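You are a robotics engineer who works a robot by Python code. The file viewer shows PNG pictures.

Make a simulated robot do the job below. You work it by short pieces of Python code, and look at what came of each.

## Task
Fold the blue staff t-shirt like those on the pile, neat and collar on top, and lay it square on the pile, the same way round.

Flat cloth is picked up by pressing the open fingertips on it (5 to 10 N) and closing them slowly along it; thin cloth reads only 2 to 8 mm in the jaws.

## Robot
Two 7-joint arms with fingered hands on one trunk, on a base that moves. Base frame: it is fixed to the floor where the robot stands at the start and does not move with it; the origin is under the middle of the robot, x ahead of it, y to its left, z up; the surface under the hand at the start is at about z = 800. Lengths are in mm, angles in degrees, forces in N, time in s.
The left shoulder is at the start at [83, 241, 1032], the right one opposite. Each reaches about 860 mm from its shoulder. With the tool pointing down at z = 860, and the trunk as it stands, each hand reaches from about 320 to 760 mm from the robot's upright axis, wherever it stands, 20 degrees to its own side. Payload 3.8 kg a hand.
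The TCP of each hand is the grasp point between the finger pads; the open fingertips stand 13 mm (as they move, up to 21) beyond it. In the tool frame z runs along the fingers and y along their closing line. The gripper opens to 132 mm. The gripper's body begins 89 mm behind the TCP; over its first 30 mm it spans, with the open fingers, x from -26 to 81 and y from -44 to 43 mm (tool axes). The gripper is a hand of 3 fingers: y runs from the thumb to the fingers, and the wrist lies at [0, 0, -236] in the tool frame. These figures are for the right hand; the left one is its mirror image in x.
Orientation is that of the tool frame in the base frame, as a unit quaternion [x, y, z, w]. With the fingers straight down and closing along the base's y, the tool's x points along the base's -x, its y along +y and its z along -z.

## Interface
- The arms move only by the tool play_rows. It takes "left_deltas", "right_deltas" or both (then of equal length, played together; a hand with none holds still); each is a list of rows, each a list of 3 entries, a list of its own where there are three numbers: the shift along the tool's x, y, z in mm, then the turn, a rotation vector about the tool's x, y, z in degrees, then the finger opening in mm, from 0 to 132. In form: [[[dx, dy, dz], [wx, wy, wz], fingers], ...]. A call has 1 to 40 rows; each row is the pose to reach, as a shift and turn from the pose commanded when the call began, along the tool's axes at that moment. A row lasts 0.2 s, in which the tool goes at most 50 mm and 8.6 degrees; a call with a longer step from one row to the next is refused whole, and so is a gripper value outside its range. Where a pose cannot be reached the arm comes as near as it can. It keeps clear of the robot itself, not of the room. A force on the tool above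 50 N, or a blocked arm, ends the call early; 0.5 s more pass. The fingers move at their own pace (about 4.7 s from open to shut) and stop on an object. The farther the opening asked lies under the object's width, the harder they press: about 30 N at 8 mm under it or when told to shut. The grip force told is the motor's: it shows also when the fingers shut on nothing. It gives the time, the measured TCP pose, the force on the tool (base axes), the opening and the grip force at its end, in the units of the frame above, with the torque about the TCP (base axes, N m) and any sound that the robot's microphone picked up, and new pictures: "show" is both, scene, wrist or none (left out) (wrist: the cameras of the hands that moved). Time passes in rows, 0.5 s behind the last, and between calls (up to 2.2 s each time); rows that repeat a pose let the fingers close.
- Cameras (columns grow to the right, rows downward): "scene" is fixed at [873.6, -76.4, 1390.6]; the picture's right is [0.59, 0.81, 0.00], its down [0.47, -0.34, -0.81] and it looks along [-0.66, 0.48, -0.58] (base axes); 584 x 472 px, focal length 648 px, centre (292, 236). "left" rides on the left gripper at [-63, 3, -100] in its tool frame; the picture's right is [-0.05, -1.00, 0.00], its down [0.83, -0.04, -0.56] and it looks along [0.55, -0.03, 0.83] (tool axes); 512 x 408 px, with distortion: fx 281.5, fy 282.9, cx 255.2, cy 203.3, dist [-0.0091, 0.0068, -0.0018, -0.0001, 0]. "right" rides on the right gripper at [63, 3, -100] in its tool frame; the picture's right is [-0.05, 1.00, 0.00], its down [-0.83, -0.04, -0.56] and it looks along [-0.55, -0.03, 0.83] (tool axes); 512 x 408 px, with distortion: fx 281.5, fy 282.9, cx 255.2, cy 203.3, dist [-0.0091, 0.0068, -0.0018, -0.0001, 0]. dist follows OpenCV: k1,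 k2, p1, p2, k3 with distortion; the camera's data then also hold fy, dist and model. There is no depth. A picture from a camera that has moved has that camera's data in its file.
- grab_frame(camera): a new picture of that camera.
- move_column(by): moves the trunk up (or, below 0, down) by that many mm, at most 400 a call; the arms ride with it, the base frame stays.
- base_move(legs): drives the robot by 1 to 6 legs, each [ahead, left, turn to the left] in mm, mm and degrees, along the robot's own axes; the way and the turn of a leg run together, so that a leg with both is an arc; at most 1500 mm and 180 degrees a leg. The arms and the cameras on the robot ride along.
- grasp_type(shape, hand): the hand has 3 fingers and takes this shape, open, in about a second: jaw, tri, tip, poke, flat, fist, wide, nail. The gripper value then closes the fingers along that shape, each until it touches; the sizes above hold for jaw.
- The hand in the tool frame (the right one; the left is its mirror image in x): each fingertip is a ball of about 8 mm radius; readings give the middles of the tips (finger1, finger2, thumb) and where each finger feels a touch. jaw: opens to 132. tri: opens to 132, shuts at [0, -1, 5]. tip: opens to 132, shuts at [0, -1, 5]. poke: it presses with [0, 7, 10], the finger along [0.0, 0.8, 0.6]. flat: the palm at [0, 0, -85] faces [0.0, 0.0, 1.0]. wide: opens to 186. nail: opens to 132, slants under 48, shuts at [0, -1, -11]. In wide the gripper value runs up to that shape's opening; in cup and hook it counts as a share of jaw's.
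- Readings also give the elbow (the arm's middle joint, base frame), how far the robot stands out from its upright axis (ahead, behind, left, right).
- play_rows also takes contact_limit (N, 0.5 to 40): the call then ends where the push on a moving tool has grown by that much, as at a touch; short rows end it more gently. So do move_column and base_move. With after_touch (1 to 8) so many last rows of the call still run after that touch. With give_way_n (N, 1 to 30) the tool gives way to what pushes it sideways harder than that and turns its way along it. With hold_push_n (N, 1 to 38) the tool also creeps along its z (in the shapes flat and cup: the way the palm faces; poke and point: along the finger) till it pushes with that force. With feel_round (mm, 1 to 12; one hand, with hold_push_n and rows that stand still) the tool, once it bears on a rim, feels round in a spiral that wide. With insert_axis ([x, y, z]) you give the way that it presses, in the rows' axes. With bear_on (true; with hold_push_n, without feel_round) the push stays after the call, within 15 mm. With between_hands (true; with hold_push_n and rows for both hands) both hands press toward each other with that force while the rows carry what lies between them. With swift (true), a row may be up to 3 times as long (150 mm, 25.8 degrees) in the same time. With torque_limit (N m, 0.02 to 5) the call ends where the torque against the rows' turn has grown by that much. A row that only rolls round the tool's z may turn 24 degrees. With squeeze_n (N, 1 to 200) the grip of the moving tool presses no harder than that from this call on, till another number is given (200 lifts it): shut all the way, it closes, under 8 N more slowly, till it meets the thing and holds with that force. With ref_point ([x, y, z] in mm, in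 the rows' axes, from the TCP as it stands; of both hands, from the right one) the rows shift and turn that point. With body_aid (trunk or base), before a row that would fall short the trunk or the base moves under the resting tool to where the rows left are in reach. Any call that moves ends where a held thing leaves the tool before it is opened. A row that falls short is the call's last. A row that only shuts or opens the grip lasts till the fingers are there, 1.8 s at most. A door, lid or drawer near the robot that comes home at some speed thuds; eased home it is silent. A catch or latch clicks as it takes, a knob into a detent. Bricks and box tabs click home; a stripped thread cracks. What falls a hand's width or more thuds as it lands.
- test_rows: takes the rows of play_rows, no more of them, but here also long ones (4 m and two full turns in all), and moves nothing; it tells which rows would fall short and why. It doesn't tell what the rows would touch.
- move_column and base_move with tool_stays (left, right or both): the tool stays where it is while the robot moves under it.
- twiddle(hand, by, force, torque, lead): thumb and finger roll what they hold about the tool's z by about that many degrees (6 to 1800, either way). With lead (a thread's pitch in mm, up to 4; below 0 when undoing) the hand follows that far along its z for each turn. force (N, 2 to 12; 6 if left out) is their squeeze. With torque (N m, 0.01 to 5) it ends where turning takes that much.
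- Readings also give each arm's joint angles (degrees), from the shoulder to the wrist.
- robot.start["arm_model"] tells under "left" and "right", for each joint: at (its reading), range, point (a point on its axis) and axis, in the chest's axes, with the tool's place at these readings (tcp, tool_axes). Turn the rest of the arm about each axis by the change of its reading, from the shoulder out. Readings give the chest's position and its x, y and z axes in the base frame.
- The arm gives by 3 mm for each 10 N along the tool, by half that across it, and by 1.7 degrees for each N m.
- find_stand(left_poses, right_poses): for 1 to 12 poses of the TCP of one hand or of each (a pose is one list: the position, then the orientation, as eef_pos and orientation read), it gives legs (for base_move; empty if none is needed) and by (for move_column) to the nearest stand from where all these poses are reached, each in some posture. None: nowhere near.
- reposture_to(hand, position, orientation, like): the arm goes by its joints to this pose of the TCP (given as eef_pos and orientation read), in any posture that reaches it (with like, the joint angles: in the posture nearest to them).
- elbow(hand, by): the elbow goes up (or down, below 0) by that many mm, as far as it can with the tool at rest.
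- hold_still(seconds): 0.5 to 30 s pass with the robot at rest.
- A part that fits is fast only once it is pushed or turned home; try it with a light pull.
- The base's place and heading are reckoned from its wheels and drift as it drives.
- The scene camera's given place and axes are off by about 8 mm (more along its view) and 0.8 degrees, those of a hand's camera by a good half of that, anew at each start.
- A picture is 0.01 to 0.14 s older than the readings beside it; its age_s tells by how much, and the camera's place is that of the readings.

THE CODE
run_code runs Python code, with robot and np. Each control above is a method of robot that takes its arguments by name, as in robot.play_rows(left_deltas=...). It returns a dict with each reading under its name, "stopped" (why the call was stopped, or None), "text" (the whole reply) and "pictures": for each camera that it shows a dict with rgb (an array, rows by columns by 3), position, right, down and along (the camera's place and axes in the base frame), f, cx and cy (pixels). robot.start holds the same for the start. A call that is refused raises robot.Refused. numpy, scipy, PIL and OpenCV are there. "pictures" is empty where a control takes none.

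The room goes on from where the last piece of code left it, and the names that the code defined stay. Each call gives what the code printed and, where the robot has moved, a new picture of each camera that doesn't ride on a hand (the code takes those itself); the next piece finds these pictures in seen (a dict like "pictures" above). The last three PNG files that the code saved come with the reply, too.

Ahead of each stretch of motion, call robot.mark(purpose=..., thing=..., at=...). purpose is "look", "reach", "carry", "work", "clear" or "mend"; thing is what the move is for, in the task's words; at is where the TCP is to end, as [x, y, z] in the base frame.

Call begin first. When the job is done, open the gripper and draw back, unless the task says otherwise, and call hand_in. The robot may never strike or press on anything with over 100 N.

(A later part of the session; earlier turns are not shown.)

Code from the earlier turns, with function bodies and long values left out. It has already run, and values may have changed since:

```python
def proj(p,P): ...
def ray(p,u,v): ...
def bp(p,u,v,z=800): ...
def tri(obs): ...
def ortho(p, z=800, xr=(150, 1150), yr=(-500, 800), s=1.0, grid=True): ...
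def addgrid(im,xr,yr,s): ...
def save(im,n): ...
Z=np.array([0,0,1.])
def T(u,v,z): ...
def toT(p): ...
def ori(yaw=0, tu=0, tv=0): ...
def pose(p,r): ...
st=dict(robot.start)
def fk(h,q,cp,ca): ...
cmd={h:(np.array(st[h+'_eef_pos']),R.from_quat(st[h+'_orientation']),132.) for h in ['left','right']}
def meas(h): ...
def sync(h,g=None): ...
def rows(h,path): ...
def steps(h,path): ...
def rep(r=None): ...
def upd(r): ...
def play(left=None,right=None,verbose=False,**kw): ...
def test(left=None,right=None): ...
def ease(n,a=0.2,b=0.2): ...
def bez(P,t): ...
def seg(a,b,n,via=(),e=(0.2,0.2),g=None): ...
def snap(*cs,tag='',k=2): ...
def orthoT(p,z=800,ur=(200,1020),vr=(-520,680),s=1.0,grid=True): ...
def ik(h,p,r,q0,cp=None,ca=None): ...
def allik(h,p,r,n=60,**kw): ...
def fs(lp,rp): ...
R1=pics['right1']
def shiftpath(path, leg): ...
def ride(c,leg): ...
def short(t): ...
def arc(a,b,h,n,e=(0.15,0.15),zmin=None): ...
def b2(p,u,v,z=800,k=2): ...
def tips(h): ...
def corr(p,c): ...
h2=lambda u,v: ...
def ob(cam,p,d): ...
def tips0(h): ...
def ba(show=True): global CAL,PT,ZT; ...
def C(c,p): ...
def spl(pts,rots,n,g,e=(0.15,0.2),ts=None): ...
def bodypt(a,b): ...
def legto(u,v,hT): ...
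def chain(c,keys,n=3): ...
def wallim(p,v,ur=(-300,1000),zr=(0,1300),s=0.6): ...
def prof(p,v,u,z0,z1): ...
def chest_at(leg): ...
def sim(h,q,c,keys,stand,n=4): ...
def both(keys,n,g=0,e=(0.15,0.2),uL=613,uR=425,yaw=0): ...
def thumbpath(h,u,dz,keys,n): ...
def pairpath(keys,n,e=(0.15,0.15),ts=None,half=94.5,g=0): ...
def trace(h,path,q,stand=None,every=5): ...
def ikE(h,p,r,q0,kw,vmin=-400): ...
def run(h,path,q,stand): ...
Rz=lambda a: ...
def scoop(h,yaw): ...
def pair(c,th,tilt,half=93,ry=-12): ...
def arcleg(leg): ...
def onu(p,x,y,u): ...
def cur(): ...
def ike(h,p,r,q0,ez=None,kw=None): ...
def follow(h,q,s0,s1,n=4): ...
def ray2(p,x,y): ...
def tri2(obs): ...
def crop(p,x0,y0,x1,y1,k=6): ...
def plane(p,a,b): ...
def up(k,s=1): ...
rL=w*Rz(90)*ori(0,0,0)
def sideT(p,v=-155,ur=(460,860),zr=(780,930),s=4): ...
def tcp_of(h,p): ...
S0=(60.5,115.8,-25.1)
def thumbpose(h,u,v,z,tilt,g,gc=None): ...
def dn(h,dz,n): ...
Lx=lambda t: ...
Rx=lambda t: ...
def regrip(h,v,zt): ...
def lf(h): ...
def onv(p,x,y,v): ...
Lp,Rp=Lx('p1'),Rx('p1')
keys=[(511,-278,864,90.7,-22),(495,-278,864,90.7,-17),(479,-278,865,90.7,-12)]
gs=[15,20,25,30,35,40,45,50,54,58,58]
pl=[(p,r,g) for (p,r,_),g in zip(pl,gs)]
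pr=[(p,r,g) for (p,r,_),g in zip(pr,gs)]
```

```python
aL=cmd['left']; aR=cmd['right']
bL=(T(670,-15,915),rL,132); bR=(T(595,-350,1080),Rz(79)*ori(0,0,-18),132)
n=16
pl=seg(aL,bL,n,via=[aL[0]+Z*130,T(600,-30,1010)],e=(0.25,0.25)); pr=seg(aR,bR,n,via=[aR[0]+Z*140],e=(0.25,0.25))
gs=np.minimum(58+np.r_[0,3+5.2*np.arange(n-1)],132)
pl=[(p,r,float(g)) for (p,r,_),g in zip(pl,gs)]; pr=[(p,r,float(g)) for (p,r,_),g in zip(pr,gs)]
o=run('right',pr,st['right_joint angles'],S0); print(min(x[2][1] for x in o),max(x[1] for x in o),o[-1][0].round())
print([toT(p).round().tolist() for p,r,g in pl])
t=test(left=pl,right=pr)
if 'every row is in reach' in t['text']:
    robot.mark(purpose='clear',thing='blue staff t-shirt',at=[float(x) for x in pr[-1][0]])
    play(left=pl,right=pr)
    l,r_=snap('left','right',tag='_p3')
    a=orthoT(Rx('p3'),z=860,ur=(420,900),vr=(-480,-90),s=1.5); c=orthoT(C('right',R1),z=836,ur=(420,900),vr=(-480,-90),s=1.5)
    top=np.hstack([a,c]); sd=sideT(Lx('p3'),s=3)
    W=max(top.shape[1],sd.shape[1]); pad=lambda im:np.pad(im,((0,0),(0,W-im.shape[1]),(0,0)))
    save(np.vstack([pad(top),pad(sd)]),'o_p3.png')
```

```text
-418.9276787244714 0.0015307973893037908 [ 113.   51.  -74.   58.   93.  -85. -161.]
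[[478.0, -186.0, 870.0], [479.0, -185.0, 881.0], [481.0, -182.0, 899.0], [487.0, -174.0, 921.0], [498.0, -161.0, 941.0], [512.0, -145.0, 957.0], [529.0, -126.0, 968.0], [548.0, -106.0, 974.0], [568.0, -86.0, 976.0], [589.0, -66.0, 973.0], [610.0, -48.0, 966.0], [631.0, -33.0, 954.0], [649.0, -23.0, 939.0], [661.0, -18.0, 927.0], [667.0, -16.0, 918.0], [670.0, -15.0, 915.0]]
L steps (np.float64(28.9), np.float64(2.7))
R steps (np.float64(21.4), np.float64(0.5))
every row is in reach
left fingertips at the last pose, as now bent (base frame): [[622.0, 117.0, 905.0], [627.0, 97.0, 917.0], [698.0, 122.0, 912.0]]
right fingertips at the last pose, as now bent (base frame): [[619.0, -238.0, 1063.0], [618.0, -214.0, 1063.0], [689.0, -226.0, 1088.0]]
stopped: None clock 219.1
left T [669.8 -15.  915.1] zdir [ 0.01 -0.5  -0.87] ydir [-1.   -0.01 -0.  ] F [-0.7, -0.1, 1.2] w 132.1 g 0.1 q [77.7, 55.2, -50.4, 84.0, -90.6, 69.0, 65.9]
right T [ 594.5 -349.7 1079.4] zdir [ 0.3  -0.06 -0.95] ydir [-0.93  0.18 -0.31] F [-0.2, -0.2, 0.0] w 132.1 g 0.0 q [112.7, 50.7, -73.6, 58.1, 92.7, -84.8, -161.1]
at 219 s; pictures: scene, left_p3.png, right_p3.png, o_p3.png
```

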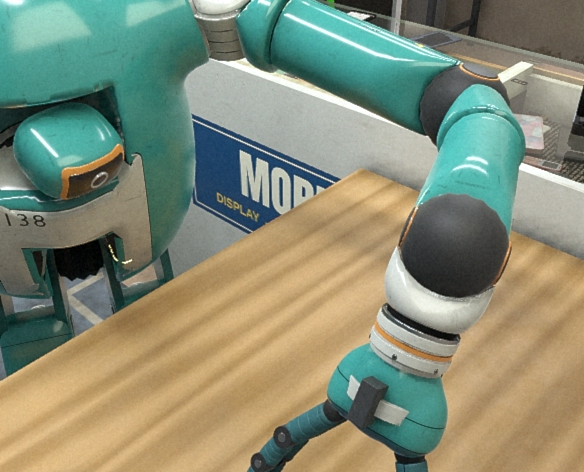

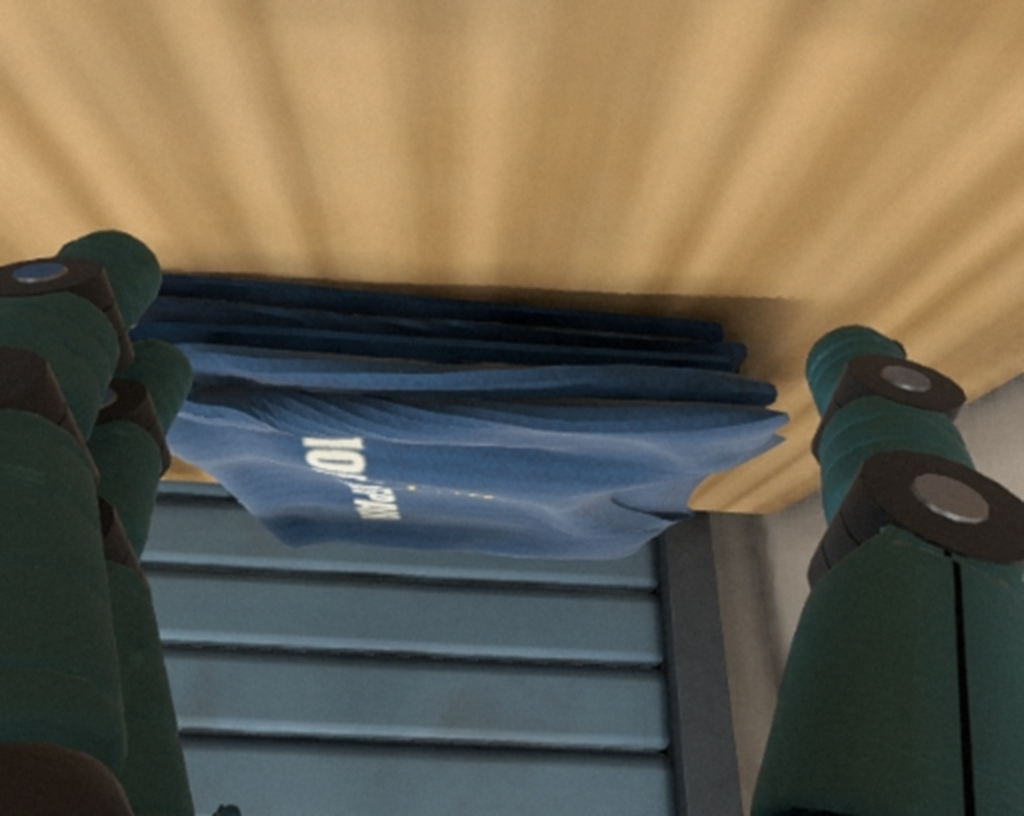

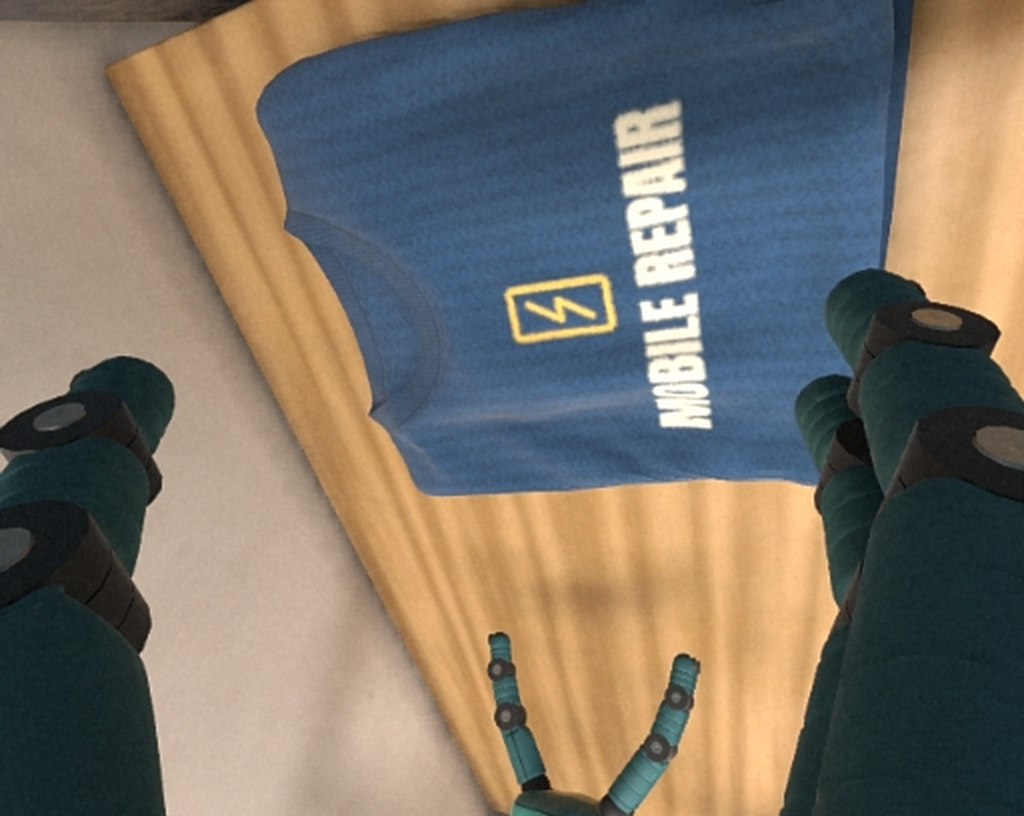

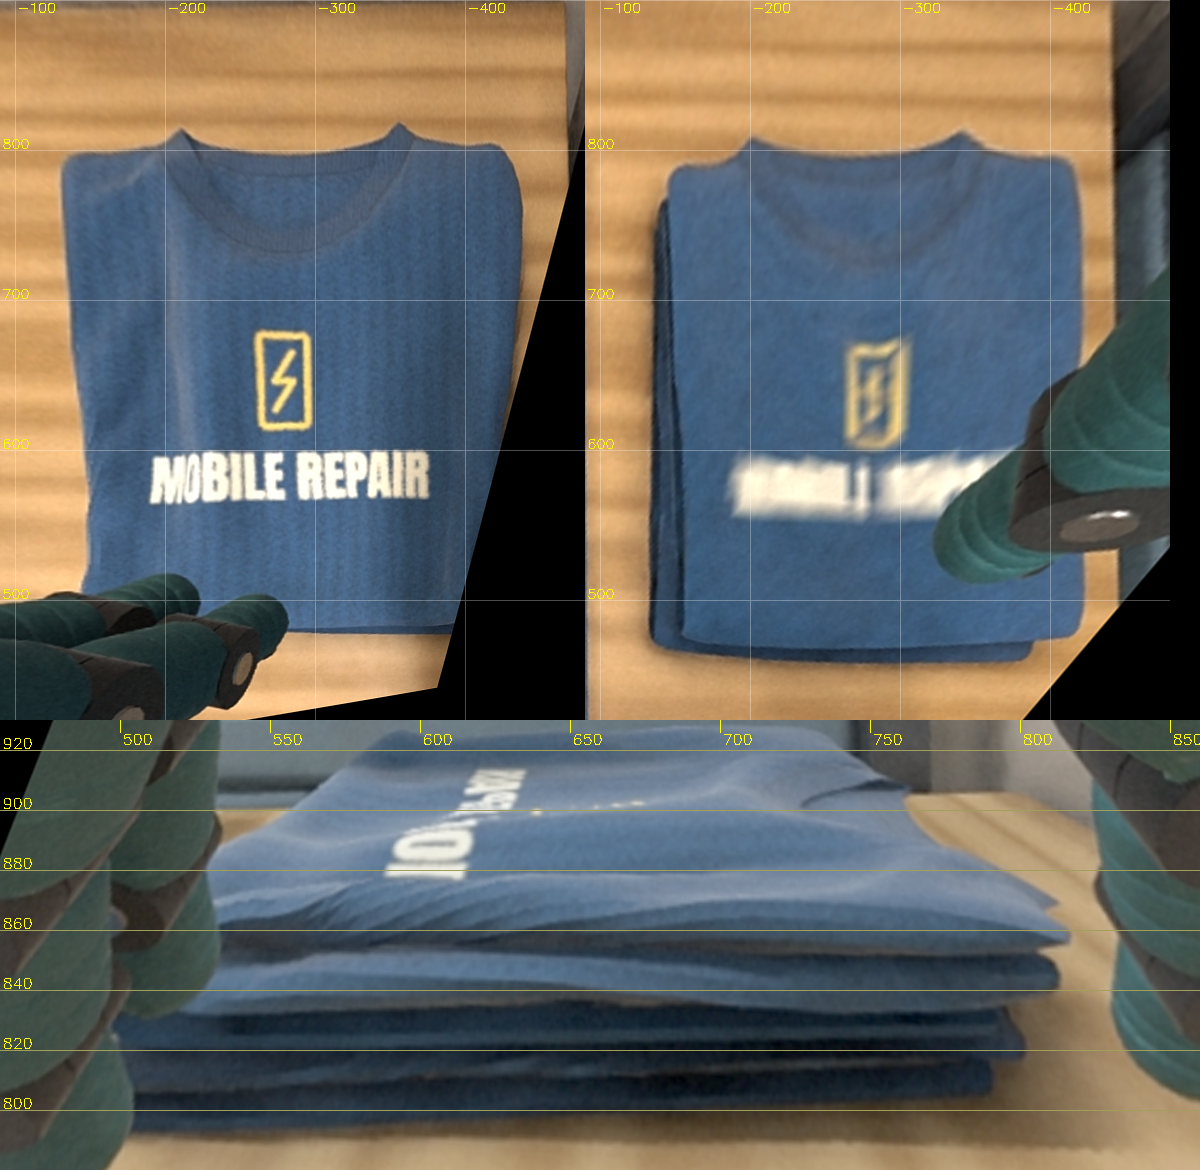

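```python
La,Ra=Lx('p3'),Rx('p3')
for n,a,b in [('collar L',(785,438),(369,415)),('collar R',(694,513),(284,230)),('shoulder L',(789,414),(422,492)),('R top',(399,519),(614,118)),('R bot',(362,519),(679,100))]:
    print(n,tri2([(La,*a),(Ra,*b)]))
m=b2(Ra,711,429,862); r_=b2(Ra,679,100,862); print('print base line',m,r_,'angle',np.degrees(np.arctan2(r_[0]-m[0],m[1]-r_[1])).round(1))
print('fold',b2(Ra,893,10,850),b2(Ra,882,262,850),'right edge',b2(Ra,310,57,858),b2(Ra,550,9,858))
print('hem L',b2(La,774,392,846),'pile far L',b2(La,745,352,819))
```

```text
collar L (array([ 833.8, -198.5,  846. ]), [6.4, 6.4])
collar R (array([ 837.1, -351.5,  848.3]), [6.2, 6.2])
shoulder L (array([ 798.6, -132.7,  863.4]), [6.1, 6.1])
R top (array([ 601.6, -374.5,  858.6]), [2.2, 2.2])
R bot (array([ 571. , -375.9,  859.4]), [2.7, 2.7])
print base line [ 564.7 -190.3  862. ] [ 568.1 -375.6  862. ] angle 1.1
fold [ 482.1 -388.7  850. ] [ 477.9 -280.8  850. ] right edge [ 756.2 -437.8  858. ] [ 621.9 -425.1  858. ]
hem L [ 810.3 -152.3  846. ] pile far L [ 803.8 -160.2  819. ]
at 219 s; pictures: none, as the robot has not moved
```

Request:
hand_in()

```text
Handed in.
```

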